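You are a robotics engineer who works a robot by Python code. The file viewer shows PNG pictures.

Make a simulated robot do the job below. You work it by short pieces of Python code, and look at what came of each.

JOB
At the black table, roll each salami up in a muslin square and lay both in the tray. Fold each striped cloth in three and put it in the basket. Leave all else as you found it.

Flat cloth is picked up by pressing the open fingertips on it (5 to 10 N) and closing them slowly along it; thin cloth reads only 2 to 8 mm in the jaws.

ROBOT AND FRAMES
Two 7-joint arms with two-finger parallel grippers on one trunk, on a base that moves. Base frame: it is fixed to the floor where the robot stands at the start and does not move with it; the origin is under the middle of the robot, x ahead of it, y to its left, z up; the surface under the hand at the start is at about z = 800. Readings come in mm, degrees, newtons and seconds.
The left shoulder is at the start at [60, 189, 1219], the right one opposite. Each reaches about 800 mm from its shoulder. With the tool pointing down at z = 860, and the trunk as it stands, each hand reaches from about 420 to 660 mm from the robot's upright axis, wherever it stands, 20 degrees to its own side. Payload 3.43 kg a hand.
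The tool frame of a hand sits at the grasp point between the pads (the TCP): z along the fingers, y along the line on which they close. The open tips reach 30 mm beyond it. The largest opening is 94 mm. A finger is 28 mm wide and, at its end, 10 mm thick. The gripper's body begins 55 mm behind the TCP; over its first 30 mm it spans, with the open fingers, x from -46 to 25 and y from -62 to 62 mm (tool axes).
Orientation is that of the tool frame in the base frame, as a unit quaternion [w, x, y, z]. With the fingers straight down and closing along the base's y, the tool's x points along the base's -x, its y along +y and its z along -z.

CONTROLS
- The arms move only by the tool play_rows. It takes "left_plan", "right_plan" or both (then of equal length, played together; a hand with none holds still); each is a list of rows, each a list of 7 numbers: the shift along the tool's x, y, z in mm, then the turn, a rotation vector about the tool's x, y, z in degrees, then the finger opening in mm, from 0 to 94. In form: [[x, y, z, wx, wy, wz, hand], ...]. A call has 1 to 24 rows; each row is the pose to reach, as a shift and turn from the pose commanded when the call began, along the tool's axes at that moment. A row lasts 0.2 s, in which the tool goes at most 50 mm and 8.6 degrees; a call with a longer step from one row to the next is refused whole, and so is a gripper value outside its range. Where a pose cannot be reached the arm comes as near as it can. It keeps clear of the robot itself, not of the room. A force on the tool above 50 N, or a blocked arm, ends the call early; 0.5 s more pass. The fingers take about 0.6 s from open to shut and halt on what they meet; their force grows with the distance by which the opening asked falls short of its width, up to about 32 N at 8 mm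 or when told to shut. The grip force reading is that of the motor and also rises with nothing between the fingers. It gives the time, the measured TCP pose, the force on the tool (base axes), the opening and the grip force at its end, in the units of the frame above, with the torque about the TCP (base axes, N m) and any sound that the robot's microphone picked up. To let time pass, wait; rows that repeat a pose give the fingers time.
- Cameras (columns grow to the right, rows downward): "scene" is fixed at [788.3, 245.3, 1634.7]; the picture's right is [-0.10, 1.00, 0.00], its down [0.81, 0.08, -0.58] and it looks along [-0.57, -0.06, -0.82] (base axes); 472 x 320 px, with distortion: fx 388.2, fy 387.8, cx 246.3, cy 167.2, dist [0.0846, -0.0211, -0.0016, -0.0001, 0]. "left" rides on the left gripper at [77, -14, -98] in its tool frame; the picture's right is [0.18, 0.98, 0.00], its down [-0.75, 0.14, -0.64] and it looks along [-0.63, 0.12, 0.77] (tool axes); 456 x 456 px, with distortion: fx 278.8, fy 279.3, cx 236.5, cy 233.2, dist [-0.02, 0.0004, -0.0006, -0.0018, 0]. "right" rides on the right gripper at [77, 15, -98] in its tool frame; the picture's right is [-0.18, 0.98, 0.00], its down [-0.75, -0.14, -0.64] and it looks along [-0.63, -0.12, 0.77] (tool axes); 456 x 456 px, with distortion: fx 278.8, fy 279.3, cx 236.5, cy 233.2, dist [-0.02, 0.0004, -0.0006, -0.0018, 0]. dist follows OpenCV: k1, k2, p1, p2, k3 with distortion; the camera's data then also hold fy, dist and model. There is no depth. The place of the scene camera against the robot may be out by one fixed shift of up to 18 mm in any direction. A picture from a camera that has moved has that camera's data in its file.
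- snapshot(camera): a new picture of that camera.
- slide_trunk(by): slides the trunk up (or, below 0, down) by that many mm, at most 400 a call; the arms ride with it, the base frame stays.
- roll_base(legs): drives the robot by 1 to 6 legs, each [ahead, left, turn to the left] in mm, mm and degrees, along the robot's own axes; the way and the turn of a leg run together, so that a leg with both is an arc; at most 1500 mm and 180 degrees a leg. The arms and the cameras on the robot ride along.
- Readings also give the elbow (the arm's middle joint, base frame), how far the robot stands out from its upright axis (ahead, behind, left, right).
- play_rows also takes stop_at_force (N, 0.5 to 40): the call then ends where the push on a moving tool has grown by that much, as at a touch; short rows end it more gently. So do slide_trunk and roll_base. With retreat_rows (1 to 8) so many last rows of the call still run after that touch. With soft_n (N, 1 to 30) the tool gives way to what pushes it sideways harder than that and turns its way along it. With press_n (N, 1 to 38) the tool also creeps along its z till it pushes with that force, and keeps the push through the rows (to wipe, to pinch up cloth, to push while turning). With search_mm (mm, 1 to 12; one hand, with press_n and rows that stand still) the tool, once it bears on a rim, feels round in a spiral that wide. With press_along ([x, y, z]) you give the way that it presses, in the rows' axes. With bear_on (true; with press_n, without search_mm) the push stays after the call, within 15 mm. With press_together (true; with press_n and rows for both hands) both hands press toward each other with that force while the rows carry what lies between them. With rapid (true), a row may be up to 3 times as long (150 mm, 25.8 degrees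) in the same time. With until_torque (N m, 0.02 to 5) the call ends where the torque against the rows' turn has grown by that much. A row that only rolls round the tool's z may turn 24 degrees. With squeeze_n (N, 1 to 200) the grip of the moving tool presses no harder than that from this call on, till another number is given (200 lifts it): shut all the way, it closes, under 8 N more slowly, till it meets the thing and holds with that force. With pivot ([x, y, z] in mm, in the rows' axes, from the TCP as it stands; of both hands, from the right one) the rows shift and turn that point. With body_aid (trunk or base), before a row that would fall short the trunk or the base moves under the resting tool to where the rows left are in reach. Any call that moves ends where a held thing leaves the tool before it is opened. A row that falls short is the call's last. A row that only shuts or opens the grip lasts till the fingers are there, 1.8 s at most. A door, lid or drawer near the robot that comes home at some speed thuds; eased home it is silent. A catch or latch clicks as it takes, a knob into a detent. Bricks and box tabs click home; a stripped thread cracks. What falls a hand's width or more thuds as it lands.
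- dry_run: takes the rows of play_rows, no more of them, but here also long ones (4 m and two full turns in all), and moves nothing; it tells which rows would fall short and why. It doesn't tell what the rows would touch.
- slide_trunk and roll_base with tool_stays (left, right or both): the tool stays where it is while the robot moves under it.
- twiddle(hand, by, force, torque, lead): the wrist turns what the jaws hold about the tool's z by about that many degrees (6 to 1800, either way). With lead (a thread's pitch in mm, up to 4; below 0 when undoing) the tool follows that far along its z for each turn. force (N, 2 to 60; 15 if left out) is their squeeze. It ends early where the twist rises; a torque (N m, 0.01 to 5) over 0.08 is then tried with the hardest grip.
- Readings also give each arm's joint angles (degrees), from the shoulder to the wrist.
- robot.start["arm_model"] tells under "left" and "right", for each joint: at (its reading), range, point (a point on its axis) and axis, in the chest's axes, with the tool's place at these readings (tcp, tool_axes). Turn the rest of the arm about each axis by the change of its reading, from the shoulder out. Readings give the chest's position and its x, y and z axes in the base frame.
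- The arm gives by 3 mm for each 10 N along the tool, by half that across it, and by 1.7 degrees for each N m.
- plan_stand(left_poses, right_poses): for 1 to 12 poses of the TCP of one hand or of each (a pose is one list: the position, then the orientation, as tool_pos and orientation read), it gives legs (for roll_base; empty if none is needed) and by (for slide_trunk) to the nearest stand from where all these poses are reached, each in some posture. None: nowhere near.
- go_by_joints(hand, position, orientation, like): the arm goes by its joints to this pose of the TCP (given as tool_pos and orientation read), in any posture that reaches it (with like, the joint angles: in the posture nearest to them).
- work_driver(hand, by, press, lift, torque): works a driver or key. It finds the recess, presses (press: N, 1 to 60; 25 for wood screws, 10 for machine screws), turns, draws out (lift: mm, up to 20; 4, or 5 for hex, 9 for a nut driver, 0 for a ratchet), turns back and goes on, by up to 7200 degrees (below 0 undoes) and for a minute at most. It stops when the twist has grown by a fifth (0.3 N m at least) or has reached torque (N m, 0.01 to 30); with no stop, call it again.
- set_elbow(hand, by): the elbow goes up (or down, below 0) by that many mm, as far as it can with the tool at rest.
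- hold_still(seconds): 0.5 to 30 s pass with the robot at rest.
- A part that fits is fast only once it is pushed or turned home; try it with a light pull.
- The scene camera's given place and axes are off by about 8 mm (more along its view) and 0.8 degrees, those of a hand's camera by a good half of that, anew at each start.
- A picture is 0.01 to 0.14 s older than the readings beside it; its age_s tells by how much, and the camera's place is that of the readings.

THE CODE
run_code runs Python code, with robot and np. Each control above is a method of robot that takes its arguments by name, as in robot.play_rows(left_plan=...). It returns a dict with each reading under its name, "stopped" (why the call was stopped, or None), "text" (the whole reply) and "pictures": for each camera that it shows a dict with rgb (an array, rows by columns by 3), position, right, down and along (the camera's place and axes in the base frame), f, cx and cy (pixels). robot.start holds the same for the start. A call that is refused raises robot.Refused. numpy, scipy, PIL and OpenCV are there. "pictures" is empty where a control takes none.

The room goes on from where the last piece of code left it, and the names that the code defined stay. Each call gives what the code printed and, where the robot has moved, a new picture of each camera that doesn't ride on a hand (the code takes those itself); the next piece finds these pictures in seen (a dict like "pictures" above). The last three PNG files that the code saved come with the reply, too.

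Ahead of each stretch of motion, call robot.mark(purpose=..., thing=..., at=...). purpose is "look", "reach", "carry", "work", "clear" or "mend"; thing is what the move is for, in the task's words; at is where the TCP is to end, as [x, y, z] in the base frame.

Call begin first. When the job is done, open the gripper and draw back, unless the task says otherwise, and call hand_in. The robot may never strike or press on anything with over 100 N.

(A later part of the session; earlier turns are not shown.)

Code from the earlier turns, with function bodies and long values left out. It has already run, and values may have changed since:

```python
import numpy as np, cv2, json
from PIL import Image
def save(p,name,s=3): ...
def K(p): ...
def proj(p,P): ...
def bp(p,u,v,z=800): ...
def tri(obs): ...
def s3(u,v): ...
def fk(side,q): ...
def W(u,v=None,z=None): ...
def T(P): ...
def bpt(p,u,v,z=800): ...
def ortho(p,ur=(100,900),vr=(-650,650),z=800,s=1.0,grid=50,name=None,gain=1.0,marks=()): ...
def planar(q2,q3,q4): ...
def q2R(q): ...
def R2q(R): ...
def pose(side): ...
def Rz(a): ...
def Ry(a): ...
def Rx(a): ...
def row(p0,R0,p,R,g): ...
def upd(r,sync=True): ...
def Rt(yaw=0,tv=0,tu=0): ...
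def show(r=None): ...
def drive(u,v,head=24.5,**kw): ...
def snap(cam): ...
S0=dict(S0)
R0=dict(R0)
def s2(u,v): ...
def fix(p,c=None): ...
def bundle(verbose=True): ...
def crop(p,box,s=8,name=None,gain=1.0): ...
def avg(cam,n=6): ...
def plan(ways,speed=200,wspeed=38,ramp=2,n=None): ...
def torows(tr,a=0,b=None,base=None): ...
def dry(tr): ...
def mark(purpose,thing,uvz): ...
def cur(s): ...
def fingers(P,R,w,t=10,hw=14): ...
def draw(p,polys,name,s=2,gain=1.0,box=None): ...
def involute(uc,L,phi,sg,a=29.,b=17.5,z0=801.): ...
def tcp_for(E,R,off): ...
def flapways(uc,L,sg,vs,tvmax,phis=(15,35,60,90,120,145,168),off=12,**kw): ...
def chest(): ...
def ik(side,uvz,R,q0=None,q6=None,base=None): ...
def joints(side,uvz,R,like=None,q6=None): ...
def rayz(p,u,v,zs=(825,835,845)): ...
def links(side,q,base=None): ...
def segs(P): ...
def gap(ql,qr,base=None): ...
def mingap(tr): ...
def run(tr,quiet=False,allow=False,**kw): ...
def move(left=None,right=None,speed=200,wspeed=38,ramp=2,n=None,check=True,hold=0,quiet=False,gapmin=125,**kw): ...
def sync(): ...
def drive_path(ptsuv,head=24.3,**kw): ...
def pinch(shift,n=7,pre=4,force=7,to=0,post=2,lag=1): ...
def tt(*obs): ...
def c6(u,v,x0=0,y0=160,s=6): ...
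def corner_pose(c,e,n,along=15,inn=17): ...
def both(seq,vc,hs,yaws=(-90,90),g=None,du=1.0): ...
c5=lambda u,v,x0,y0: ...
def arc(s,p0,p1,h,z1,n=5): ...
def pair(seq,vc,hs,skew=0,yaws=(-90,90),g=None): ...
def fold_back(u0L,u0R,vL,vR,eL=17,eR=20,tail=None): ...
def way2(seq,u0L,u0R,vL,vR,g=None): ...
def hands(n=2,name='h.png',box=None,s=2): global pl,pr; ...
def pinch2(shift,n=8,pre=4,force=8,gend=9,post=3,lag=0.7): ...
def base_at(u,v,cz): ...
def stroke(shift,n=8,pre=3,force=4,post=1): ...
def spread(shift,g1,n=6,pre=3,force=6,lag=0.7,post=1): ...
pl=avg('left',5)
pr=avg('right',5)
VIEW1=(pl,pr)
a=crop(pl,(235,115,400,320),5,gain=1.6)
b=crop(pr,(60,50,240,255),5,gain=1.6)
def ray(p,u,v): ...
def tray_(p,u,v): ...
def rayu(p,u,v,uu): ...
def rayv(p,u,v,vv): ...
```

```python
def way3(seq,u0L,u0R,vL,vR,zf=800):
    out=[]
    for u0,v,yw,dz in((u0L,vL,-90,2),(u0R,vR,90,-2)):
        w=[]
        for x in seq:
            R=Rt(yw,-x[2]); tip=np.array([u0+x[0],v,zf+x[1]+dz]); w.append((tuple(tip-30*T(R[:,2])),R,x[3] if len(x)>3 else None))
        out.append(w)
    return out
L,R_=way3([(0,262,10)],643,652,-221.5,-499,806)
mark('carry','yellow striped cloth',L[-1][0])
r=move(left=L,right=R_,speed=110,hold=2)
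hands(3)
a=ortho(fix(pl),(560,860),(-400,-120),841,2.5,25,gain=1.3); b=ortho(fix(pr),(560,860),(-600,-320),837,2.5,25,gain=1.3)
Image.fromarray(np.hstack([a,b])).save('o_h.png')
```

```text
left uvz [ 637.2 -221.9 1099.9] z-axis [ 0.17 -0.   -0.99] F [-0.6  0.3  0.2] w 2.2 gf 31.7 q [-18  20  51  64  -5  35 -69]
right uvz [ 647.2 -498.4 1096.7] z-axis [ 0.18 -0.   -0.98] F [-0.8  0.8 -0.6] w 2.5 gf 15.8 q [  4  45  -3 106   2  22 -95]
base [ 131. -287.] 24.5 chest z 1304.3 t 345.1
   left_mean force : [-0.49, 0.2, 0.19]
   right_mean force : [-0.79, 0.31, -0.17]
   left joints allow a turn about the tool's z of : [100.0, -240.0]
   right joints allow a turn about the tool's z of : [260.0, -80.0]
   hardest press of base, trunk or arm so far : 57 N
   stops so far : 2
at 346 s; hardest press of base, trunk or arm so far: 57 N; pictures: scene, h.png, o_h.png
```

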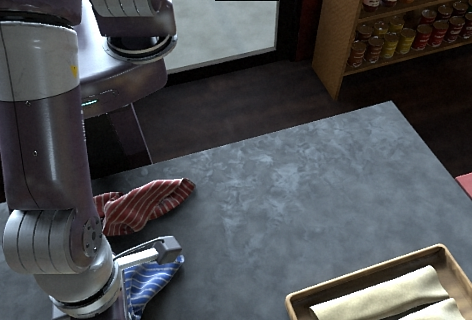

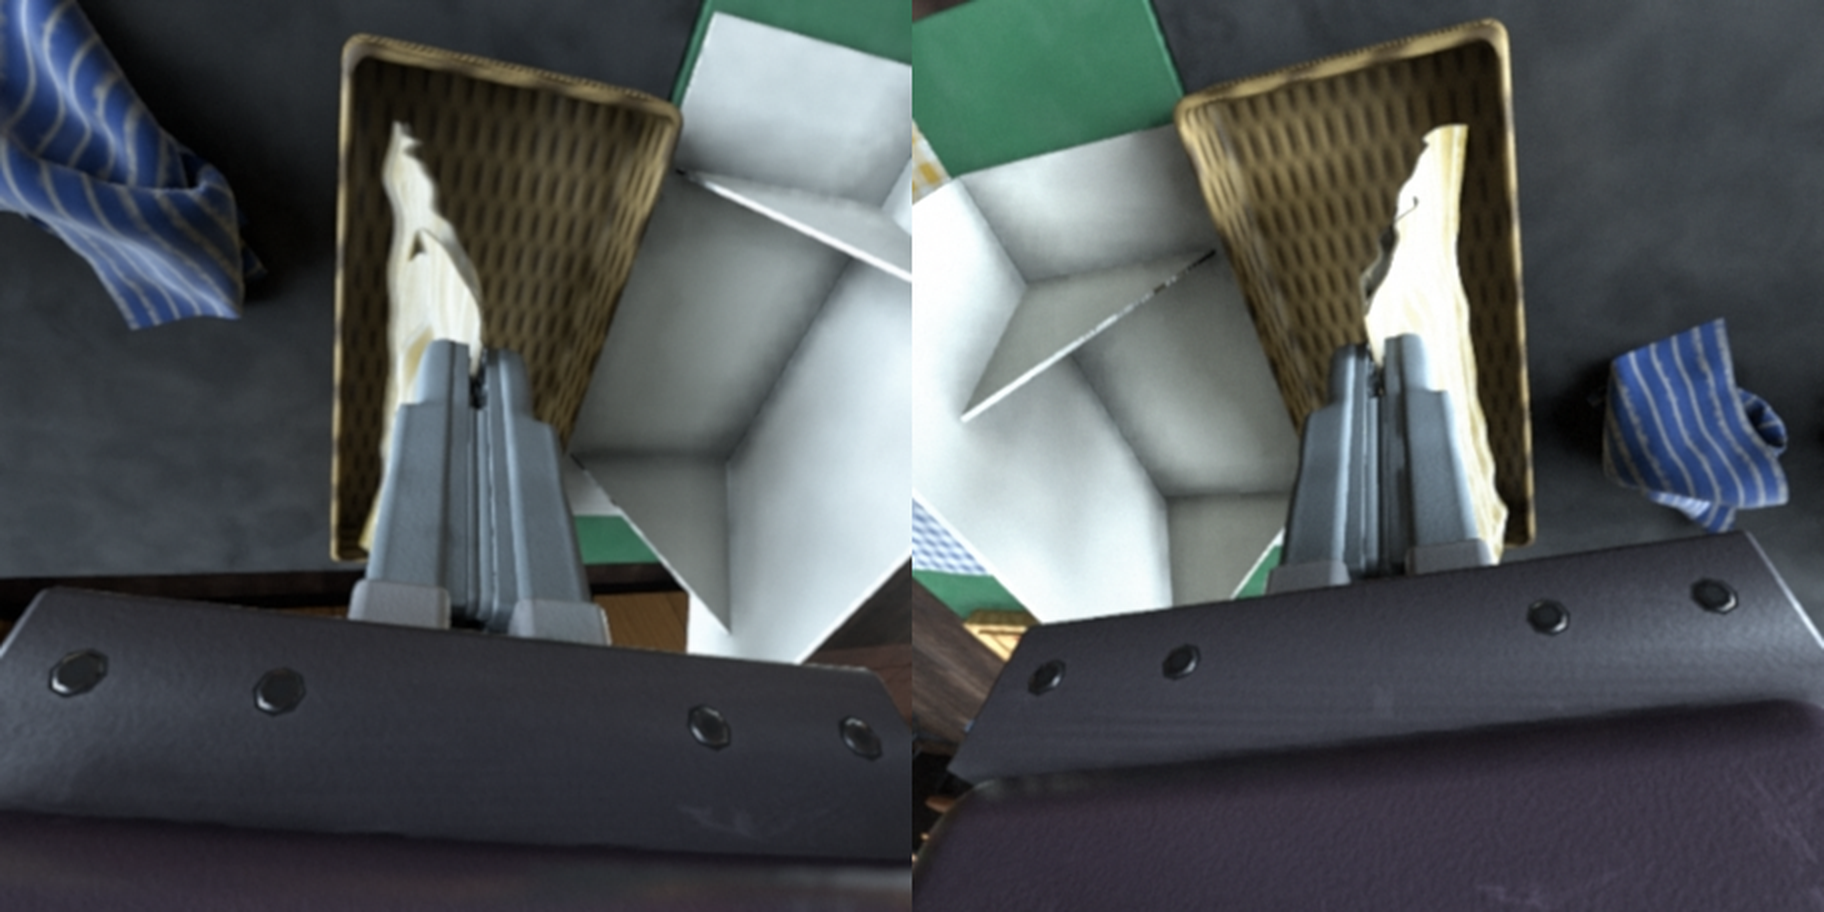

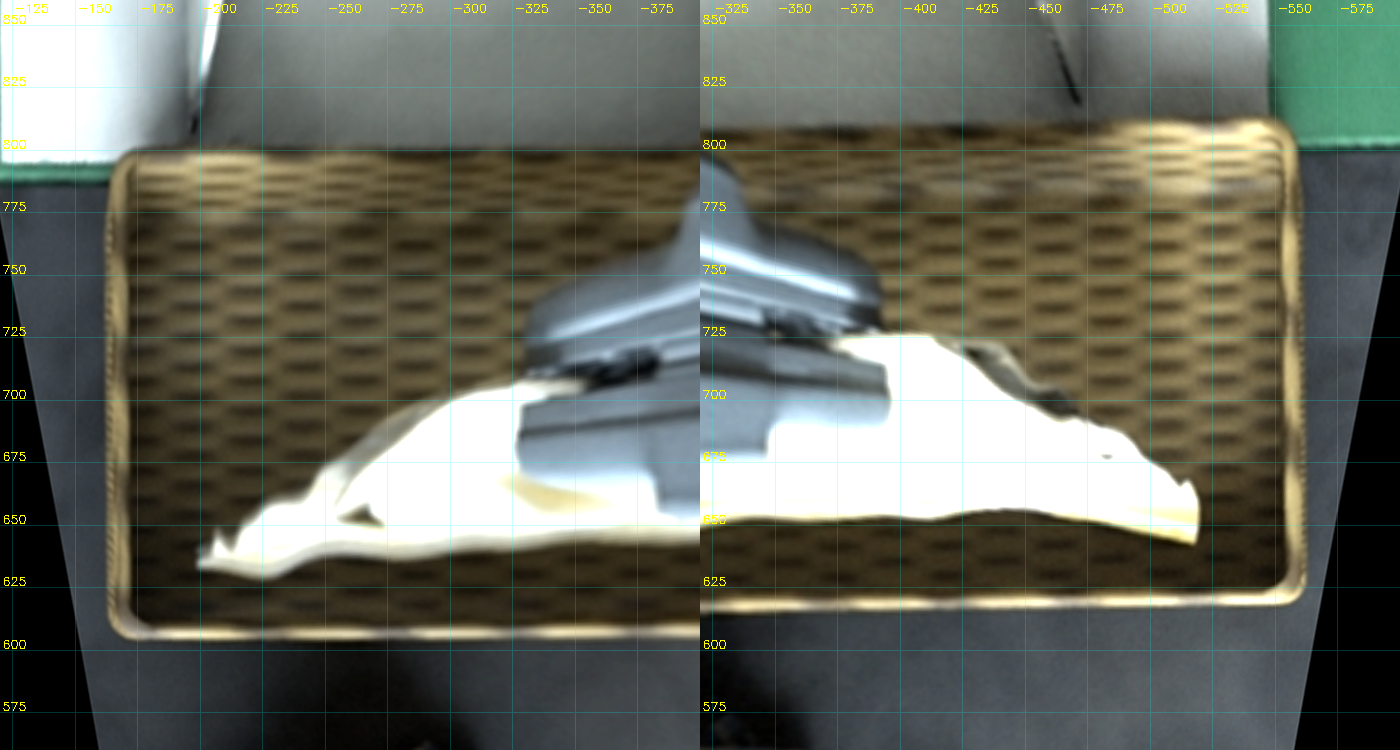

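```python
L,R_=way3([(2,222,10),(12,203,11),(50,163,13),(90,123,15),(112,101,15),(119,95,15)],643,653,-222.5,-500,806)
mark('work','yellow striped cloth',L[-1][0])
r=move(left=L,right=R_,speed=100,hold=1)
hands(3)
a=ortho(fix(pl),(590,830),(-340,-140),809,3,25,gain=1.2); b=ortho(fix(pr),(590,830),(-580,-380),805,3,25,gain=1.2)
Image.fromarray(np.hstack([a,b])).save('o_h.png')
```

```text
left uvz [ 753.7 -222.5  932.3] z-axis [ 0.26 -0.   -0.97] F [-0.6  0.5  0.6] w 2.2 gf 32.2 q [-14  73  29  30  -6  34 -72]
right uvz [ 764.2 -499.3  929. ] z-axis [ 0.26 -0.   -0.97] F [-0.7  0.6  0.2] w 2.5 gf 15.4 q [  3  84  -6  62   1  24 -94]
base [ 131. -287.] 24.5 chest z 1304.6 t 348.7
   left joints allow a turn about the tool's z of : [100.0, -240.0]
   right joints allow a turn about the tool's z of : [260.0, -80.0]
   hardest press of base, trunk or arm so far : 57 N
   stops so far : 2
at 349 s; hardest press of base, trunk or arm so far: 57 N; pictures: scene, h.png, o_h.png
```

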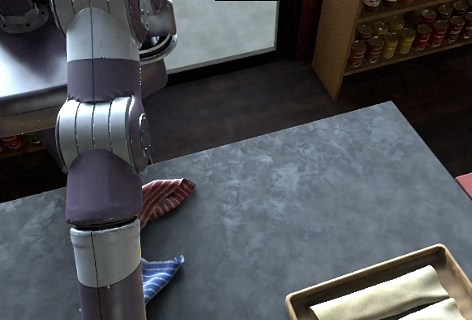

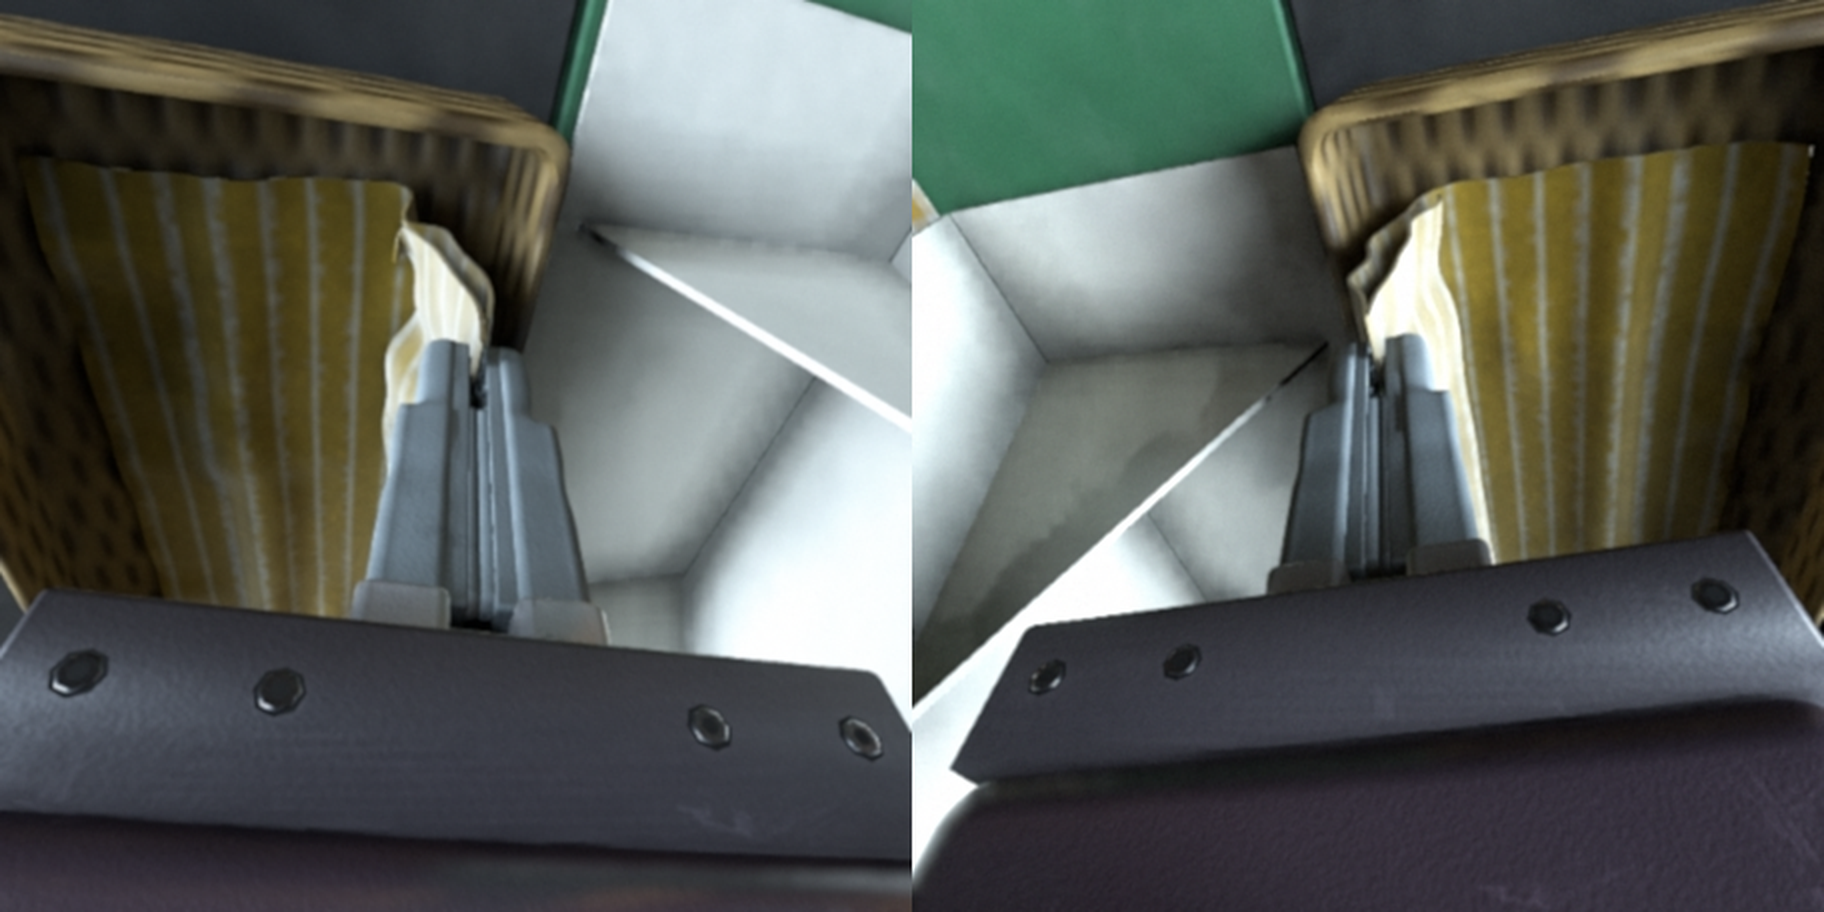

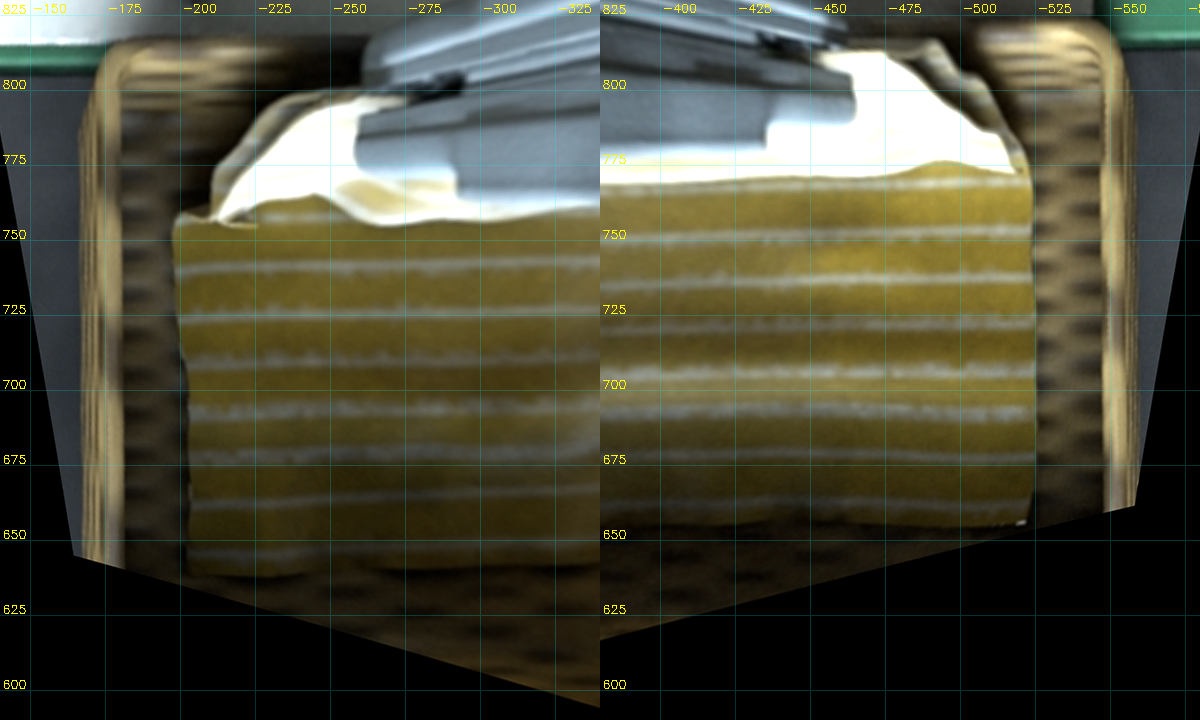

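```python
L,R_=way3([(116,85,15),(100,79,15),(80,74,15),(56,65,15)],639,654,-222.5,-500,806)
mark('work','yellow striped cloth',L[-1][0])
r=move(left=L,right=R_,speed=60,ramp=1)
hands(3,box=(40,40,420,280),s=2)
a=crop(pl,(110,60,400,215),6,gain=1.5); b=crop(pr,(70,60,360,215),6,gain=1.5)
Image.fromarray(np.vstack([np.asarray(a),np.asarray(b)])).save('h.png')
```

```text
left uvz [ 687.4 -222.8  902.4] z-axis [ 0.26 -0.   -0.97] F [-0.7  0.3  0.6] w 2.2 gf 32.4 q [-16  60  46  40 -11  20 -64]
right uvz [ 702.9 -499.1  899.2] z-axis [ 0.26 -0.   -0.97] F [-0.7  0.6 -0.2] w 2.5 gf 15.6 q [  4  77   2  77   6   8 -99]
base [ 131. -287.] 24.5 chest z 1304.6 t 350.9
   left joints allow a turn about the tool's z of : [110.0, -240.0]
   right joints allow a turn about the tool's z of : [270.0, -70.0]
   hardest press of base, trunk or arm so far : 57 N
   stops so far : 2
at 351 s; hardest press of base, trunk or arm so far: 57 N; pictures: scene, h.png
```

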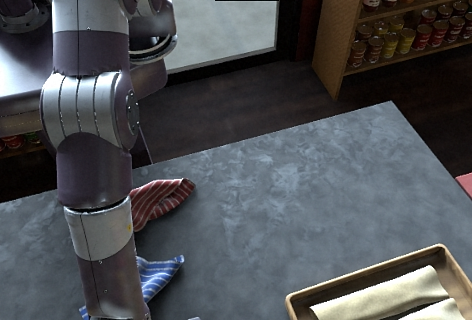

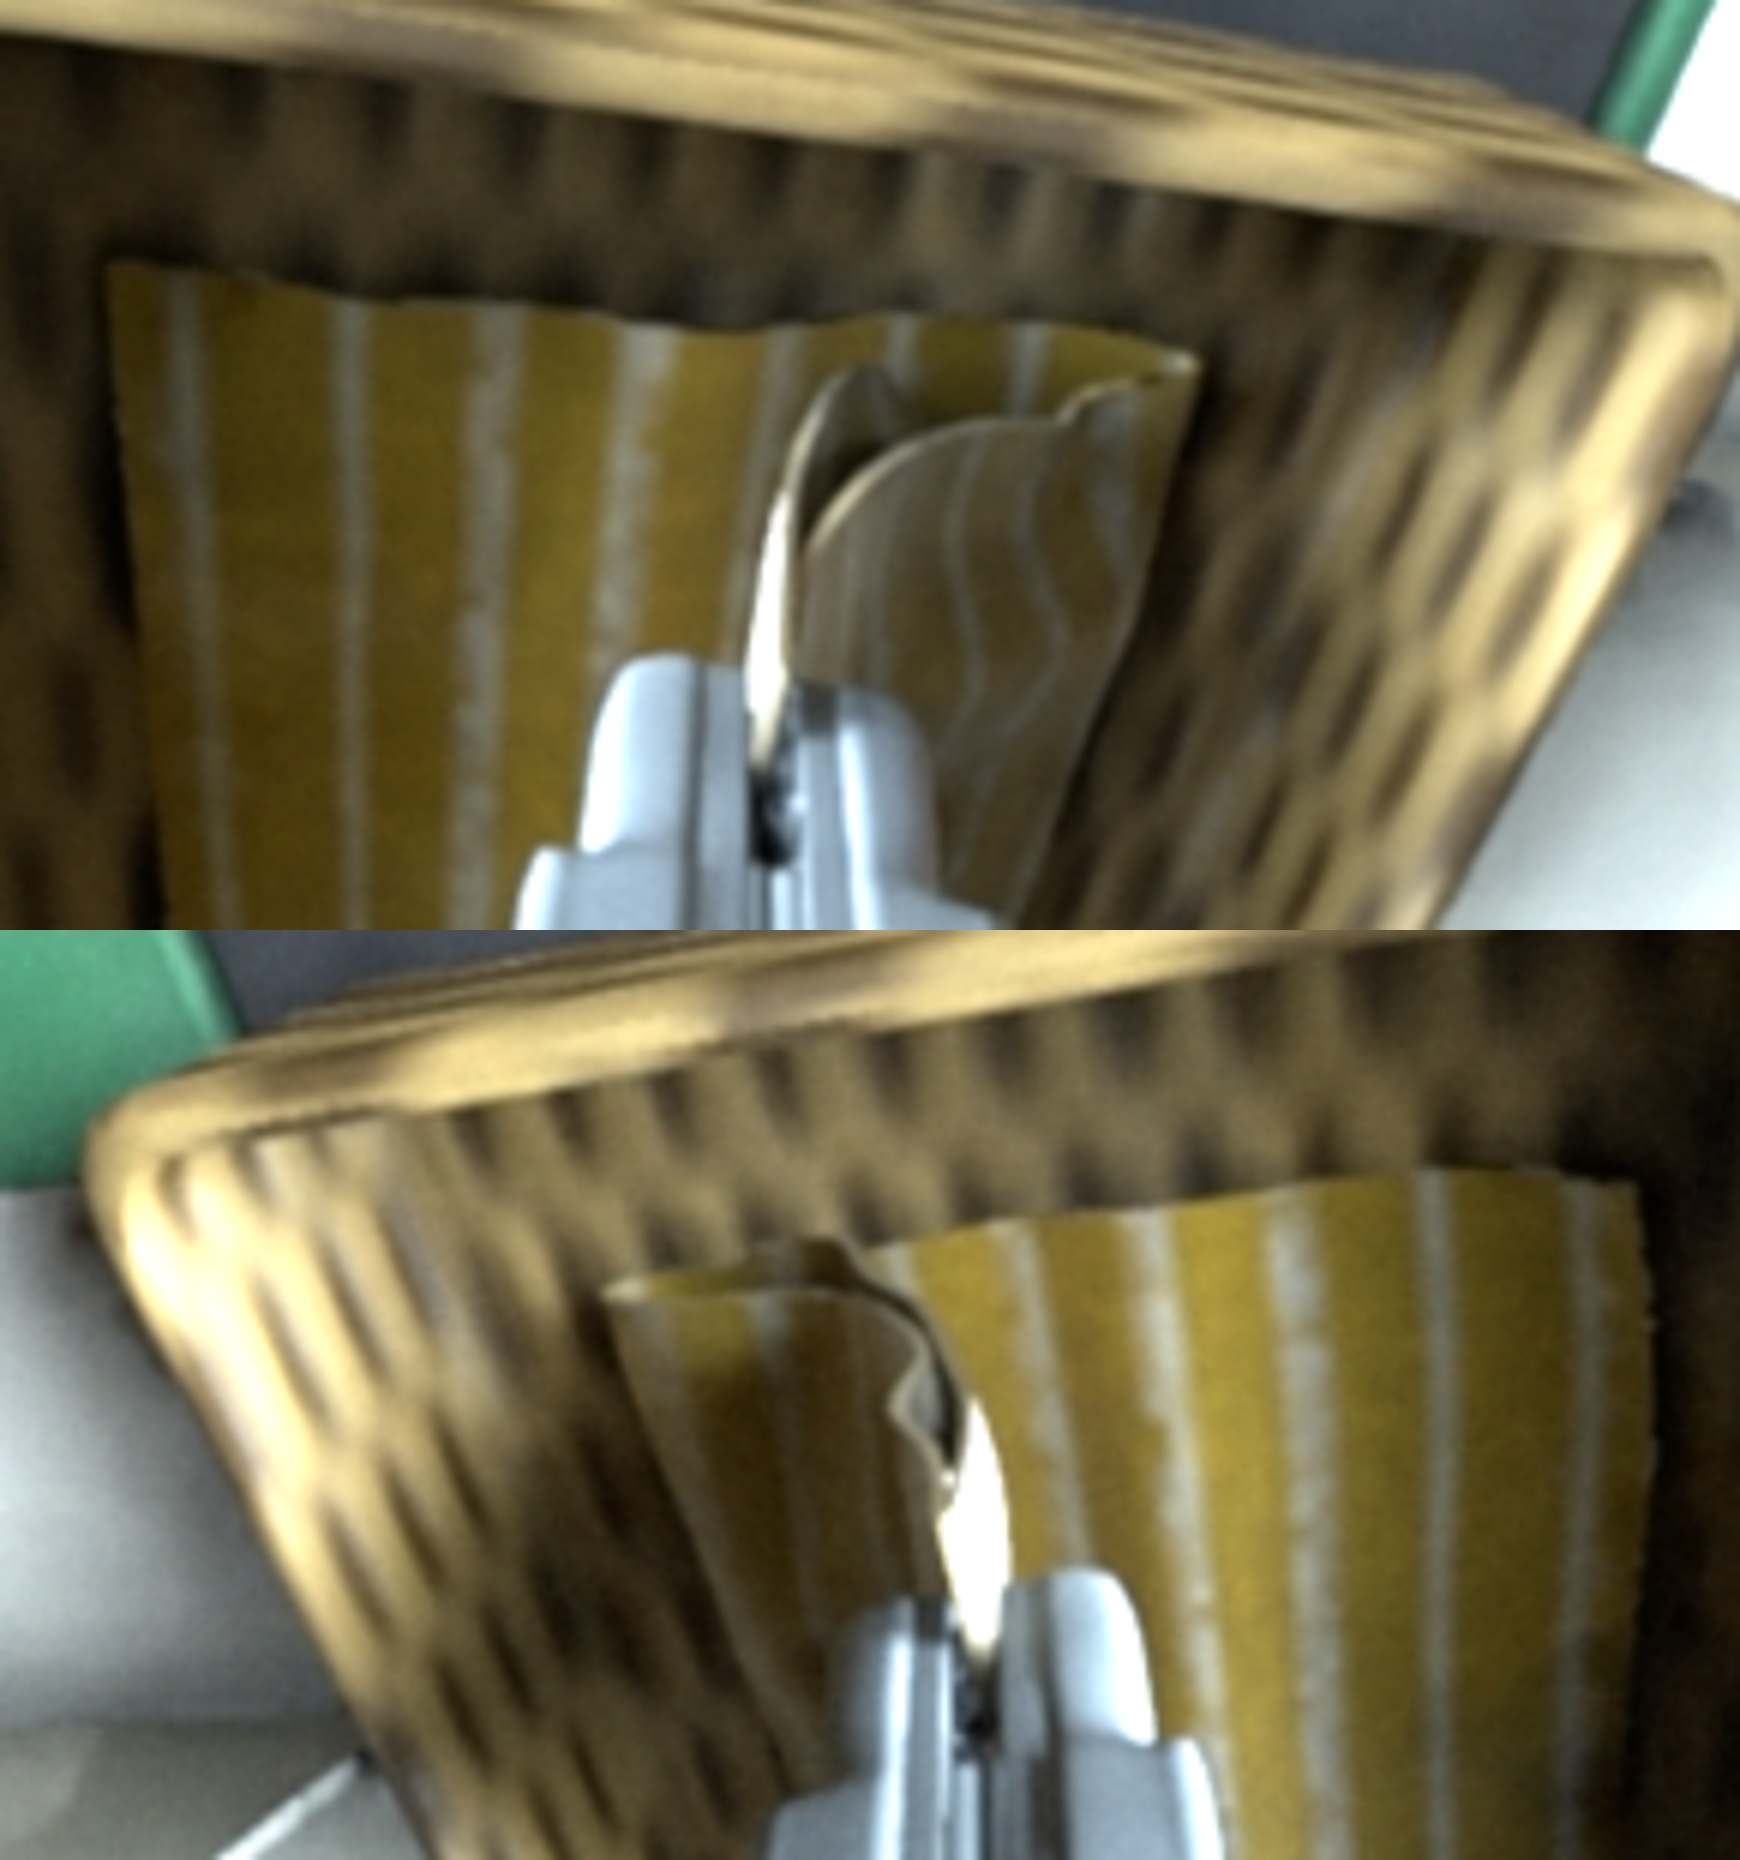

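```python
L,R_=way3([(34,51,12),(19,29,9),(13,11,7)],639,654,-222.5,-500,806)
mark('work','yellow striped cloth',L[-1][0])
r=move(left=L,right=R_,speed=60,ramp=1)
hands(3,box=(40,40,420,280),s=2)
a=crop(pl,(160,90,450,235),6,gain=1.5); b=crop(pr,(20,90,310,235),6,gain=1.5)
Image.fromarray(np.vstack([np.asarray(a),np.asarray(b)])).save('h.png')
```

```text
left uvz [ 648.3 -222.3  848.9] z-axis [ 0.12 -0.   -0.99] F [-0.7  0.2  0.5] w 2.2 gf 32.1 q [-17  69  44  36  -4  24 -70]
right uvz [ 663.9 -499.6  846.3] z-axis [ 0.13 -0.   -0.99] F [-0.7  0.2  0.2] w 2.5 gf 15.0 q [  4  85   1  74   2  12 -95]
base [ 131. -287.] 24.5 chest z 1304.5 t 353.0
   left joints allow a turn about the tool's z of : [100.0, -240.0]
   right joints allow a turn about the tool's z of : [270.0, -80.0]
   hardest press of base, trunk or arm so far : 57 N
   stops so far : 2
at 353 s; hardest press of base, trunk or arm so far: 57 N; pictures: scene, h.png
```

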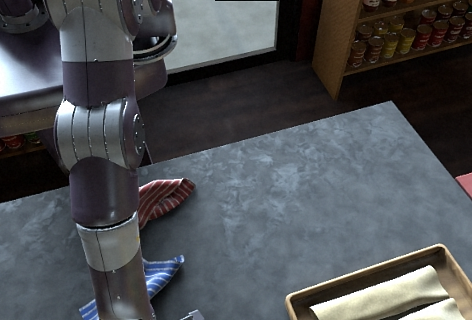

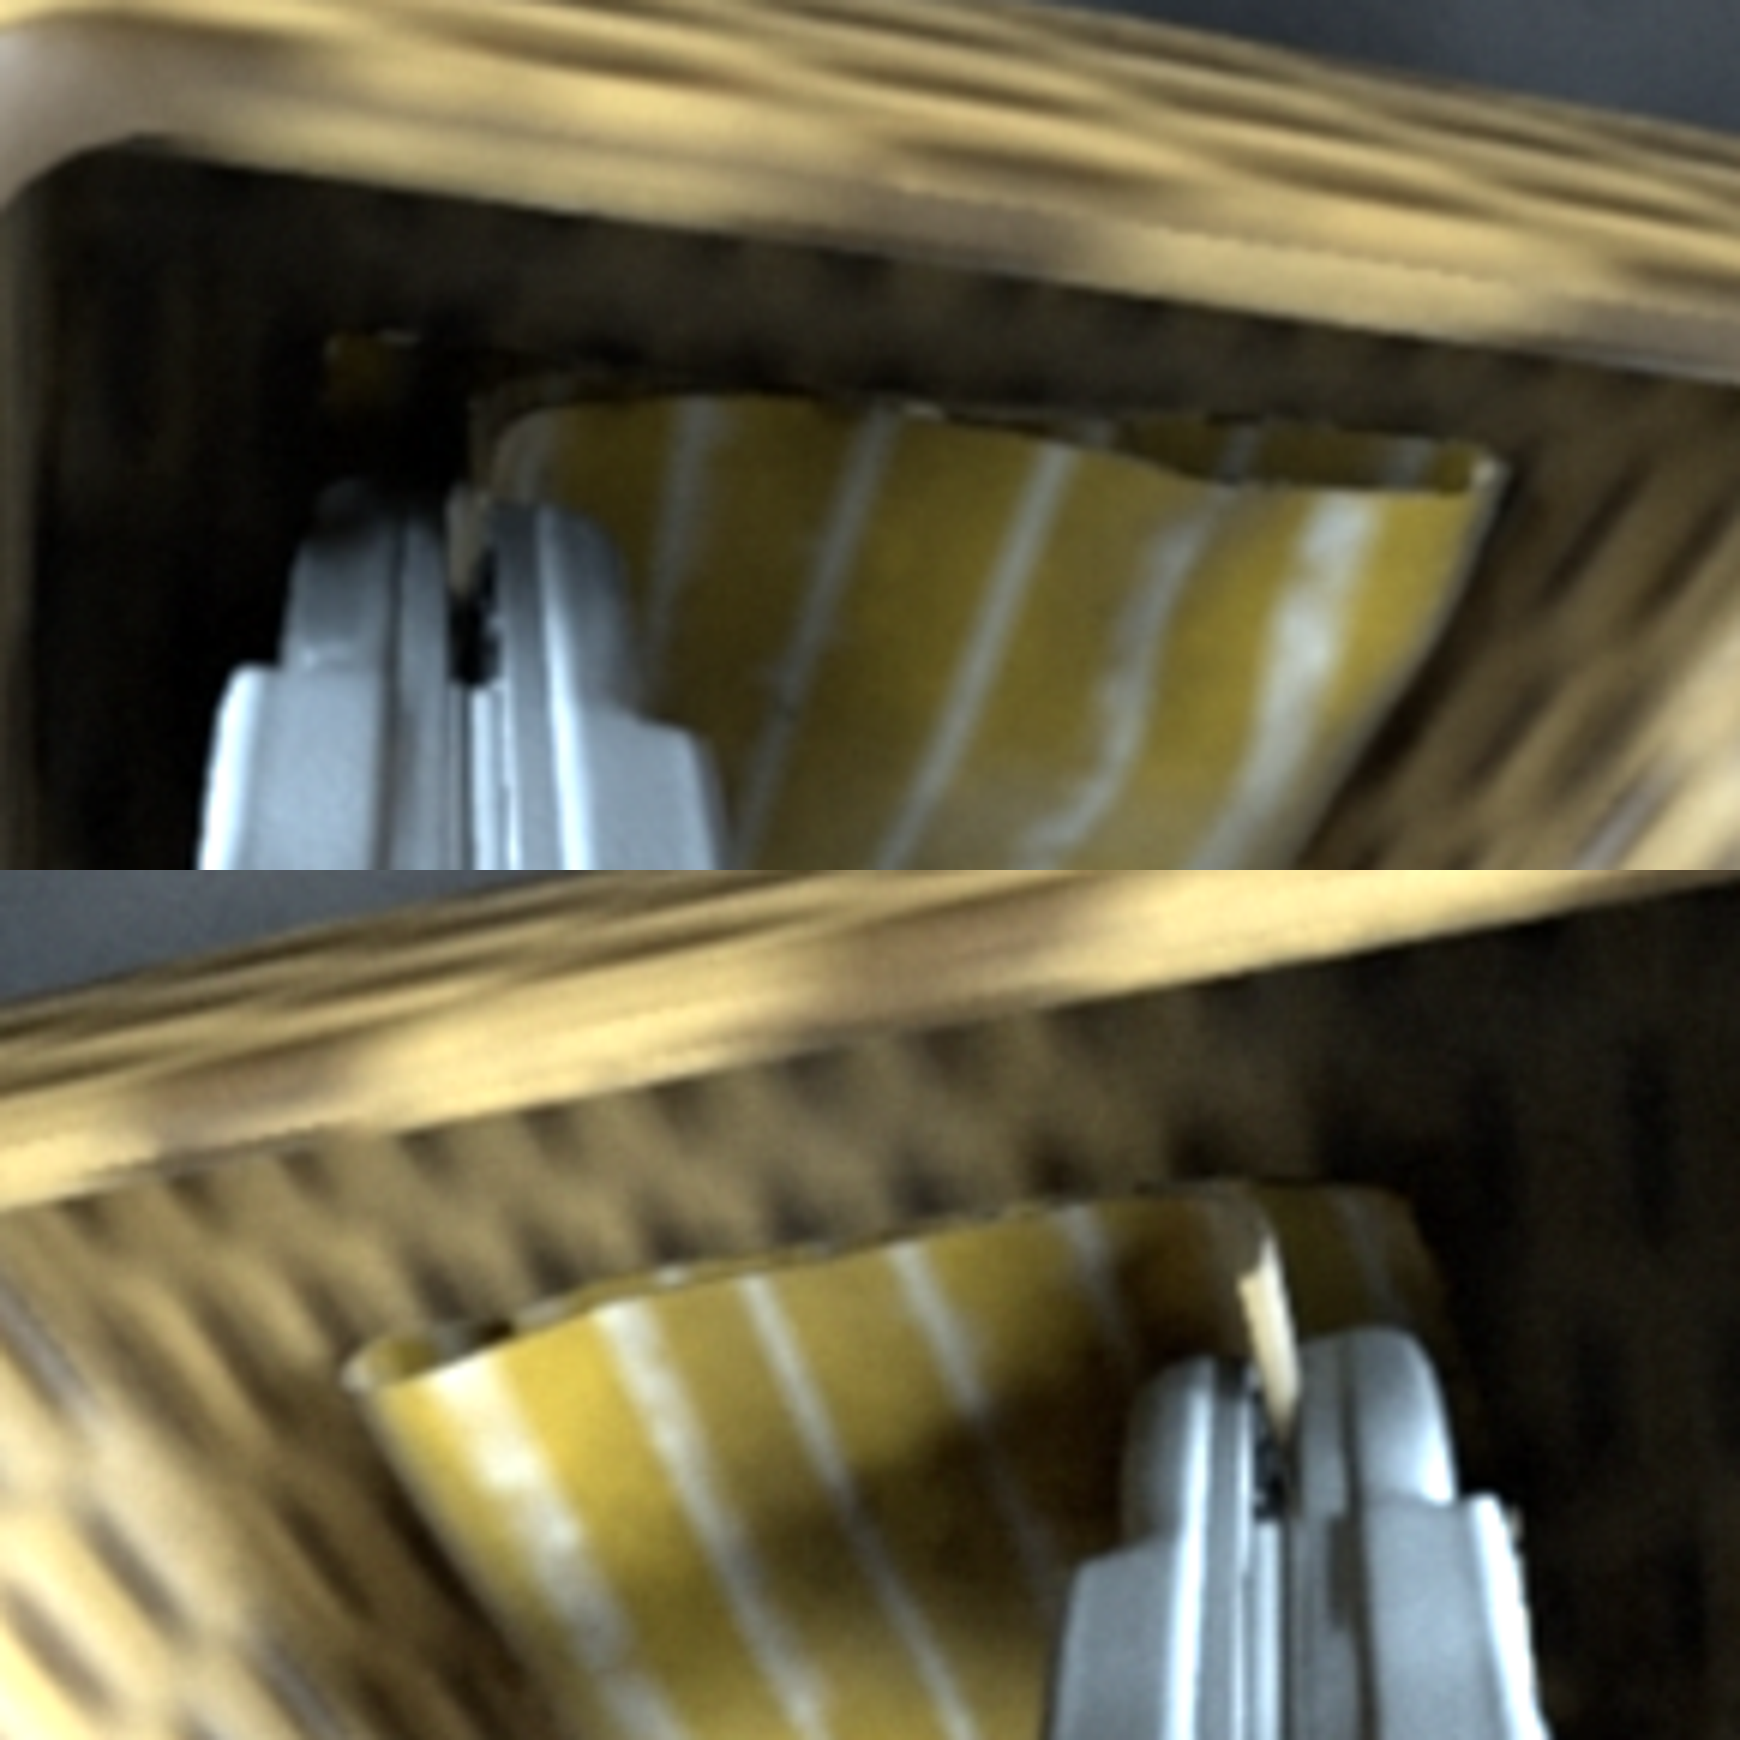

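```python
L,R_=way3([(8,12,7,12),(1,17,6,15),(0,30,5,15),(2,62,3,15)],639,654,-222.5,-500,806)
mark('clear','yellow striped cloth',L[-1][0])
r=move(left=L,right=R_,speed=45,ramp=1,quiet=True)
mark('clear','yellow striped cloth',(520,-150,990))
r=move(left=[((625,-215,945),Rt(-90),30),((520,-150,990),Rt(-90),42)],right=[((640,-490,941),Rt(90),30),((524,-420,986),Rt(90),42)],speed=170)
pl=avg('left',5);pr=avg('right',5); VIEW2=(pl,pr)
save(pl,'l.png',3);save(pr,'r.png',3)
```

```text
left uvz [ 520.1 -149.4  990. ] z-axis [-0. -0. -1.] F [-0.6  0.2  0.5] w 42.2 gf 0.0 q [-10  19  64  78   0  19 -81]
right uvz [ 524.8 -419.   987.3] z-axis [ 0.01 -0.01 -1.  ] F [-0.3  0.3 -0.1] w 41.5 gf 0.1 q [ -9  49  11 115  -4   5 -77]
base [ 131. -287.] 24.5 chest z 1304.5 t 357.2
   left joints allow a turn about the tool's z of : [90.0, -250.0]
   right joints allow a turn about the tool's z of : [260.0, -100.0]
   hardest press of base, trunk or arm so far : 57 N
   stops so far : 2
at 357 s; hardest press of base, trunk or arm so far: 57 N; pictures: scene, l.png, r.png
```

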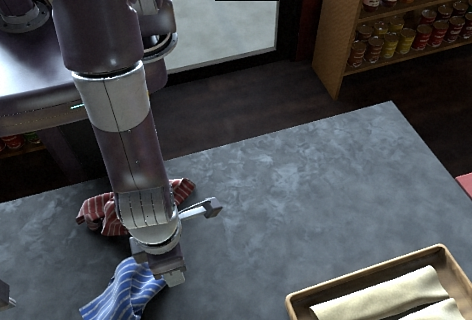

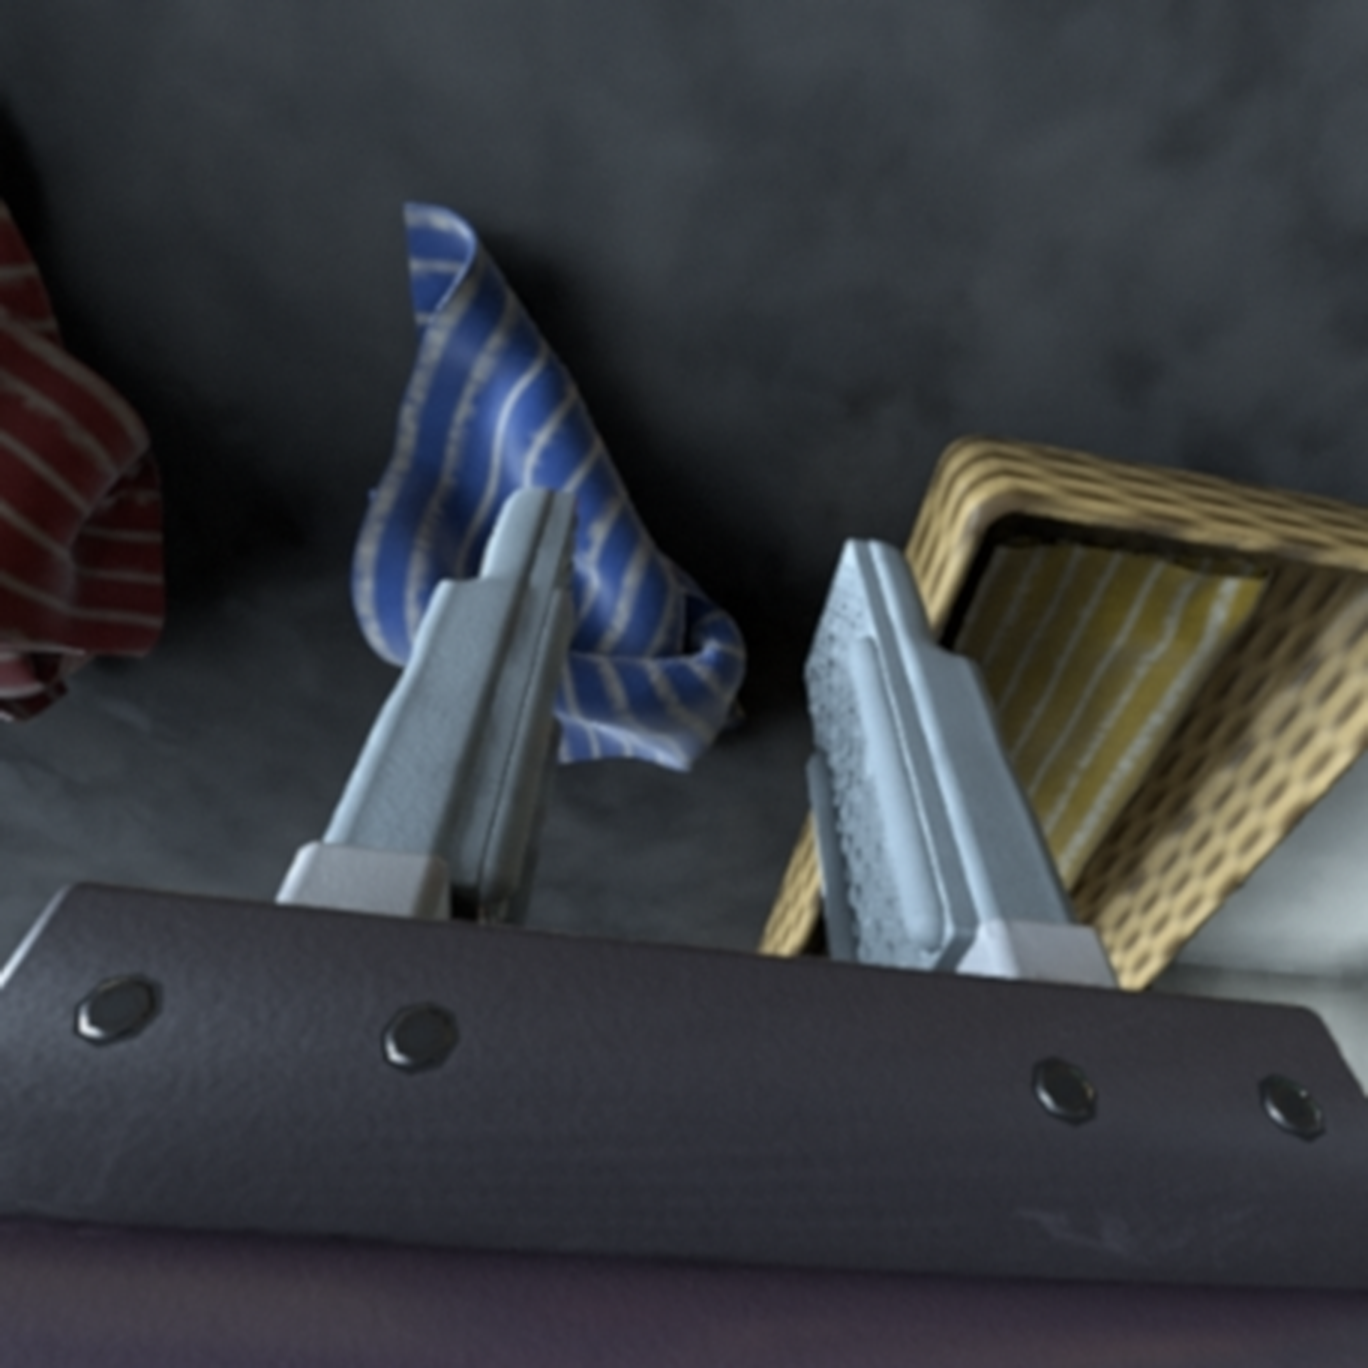

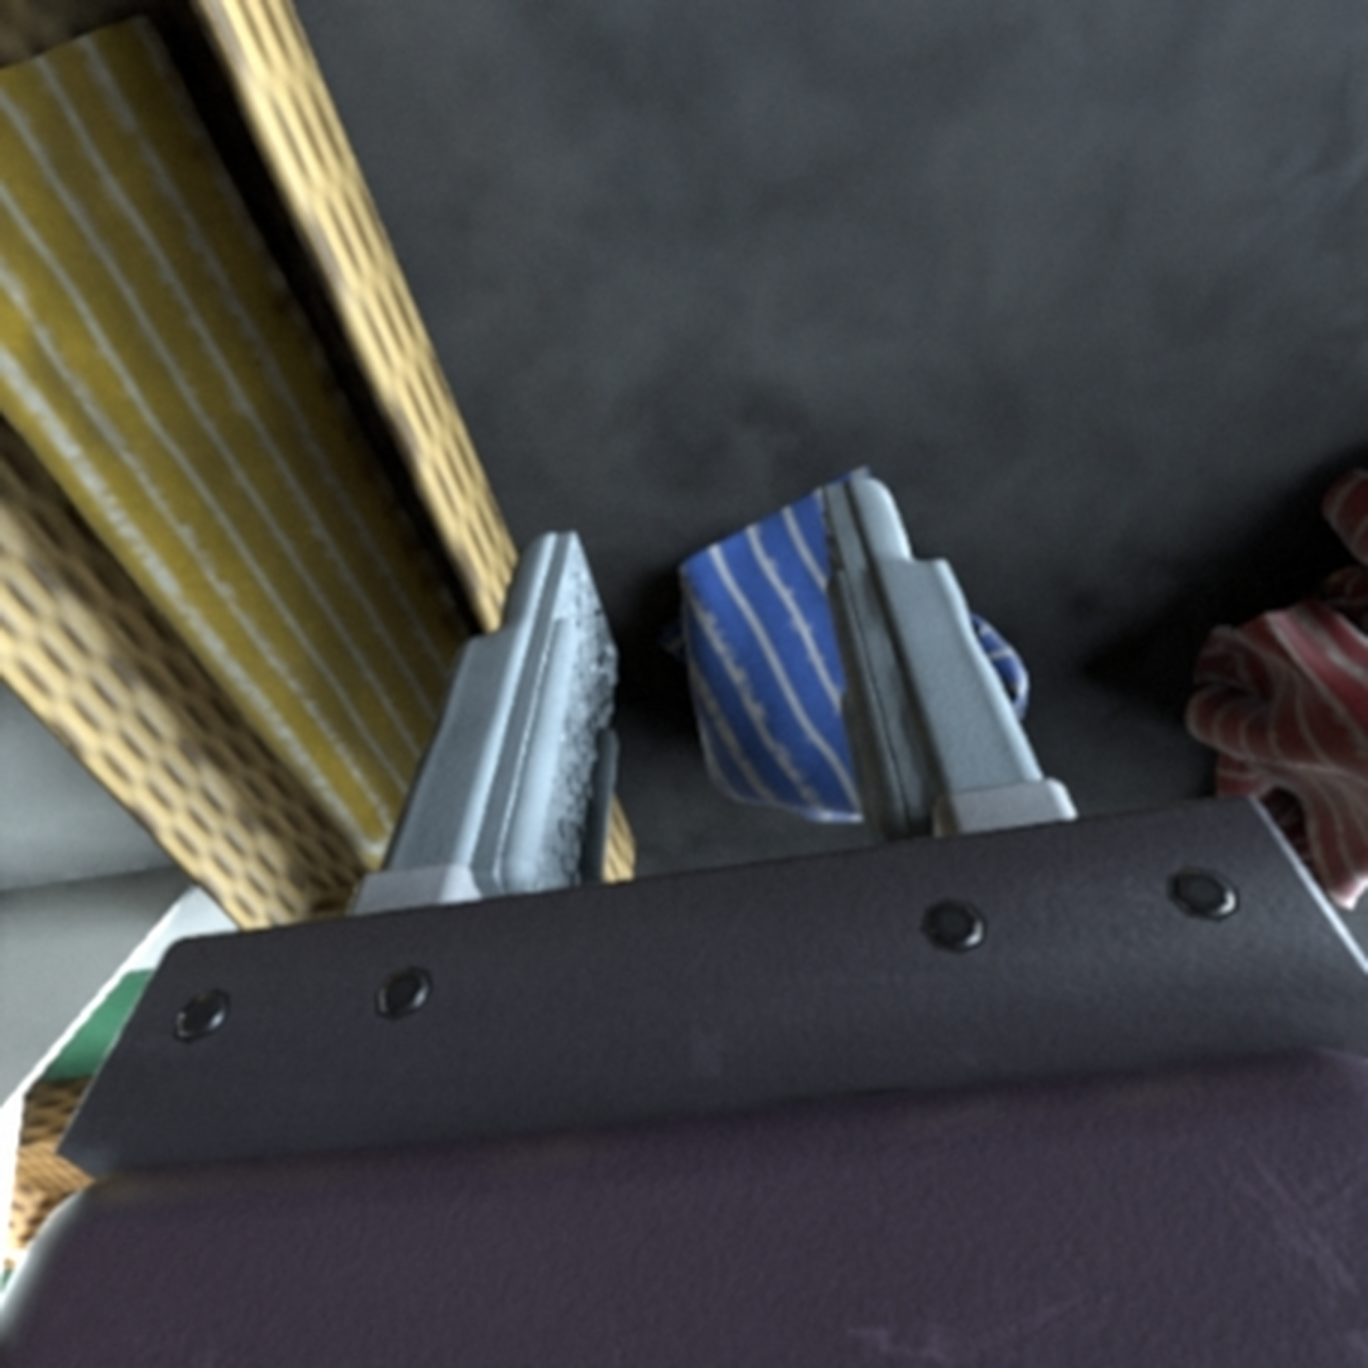

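```python
a=crop(pl,(110,55,260,270),5,gain=1.4); b=crop(VIEW1[0],(100,65,220,237),6,gain=1.4)
h=max(a.height,b.height); im=Image.new('RGB',(a.width+b.width,h)); im.paste(a,(0,0)); im.paste(b,(a.width,0)); im.save('c.png')
a=ortho(fix(pl),(380,600),(-400,-100),803,3,25,gain=1.3); b=ortho(fix(VIEW1[1]),(380,600),(-400,-100),799,3,25,gain=1.3)
Image.fromarray(np.hstack([a,b])).save('o_h.png')
a=crop(R0,(170,155,305,295),5,gain=1.2); b=crop(S0,(70,245,195,320),8,gain=1.2)
h=max(a.height,b.height); im=Image.new('RGB',(a.width+b.width,h)); im.paste(a,(0,0)); im.paste(b,(a.width,0)); im.save('c2.png')
```

```text
at 357 s; hardest press of base, trunk or arm so far: 57 N; pictures: c.png, o_h.png, c2.png
```

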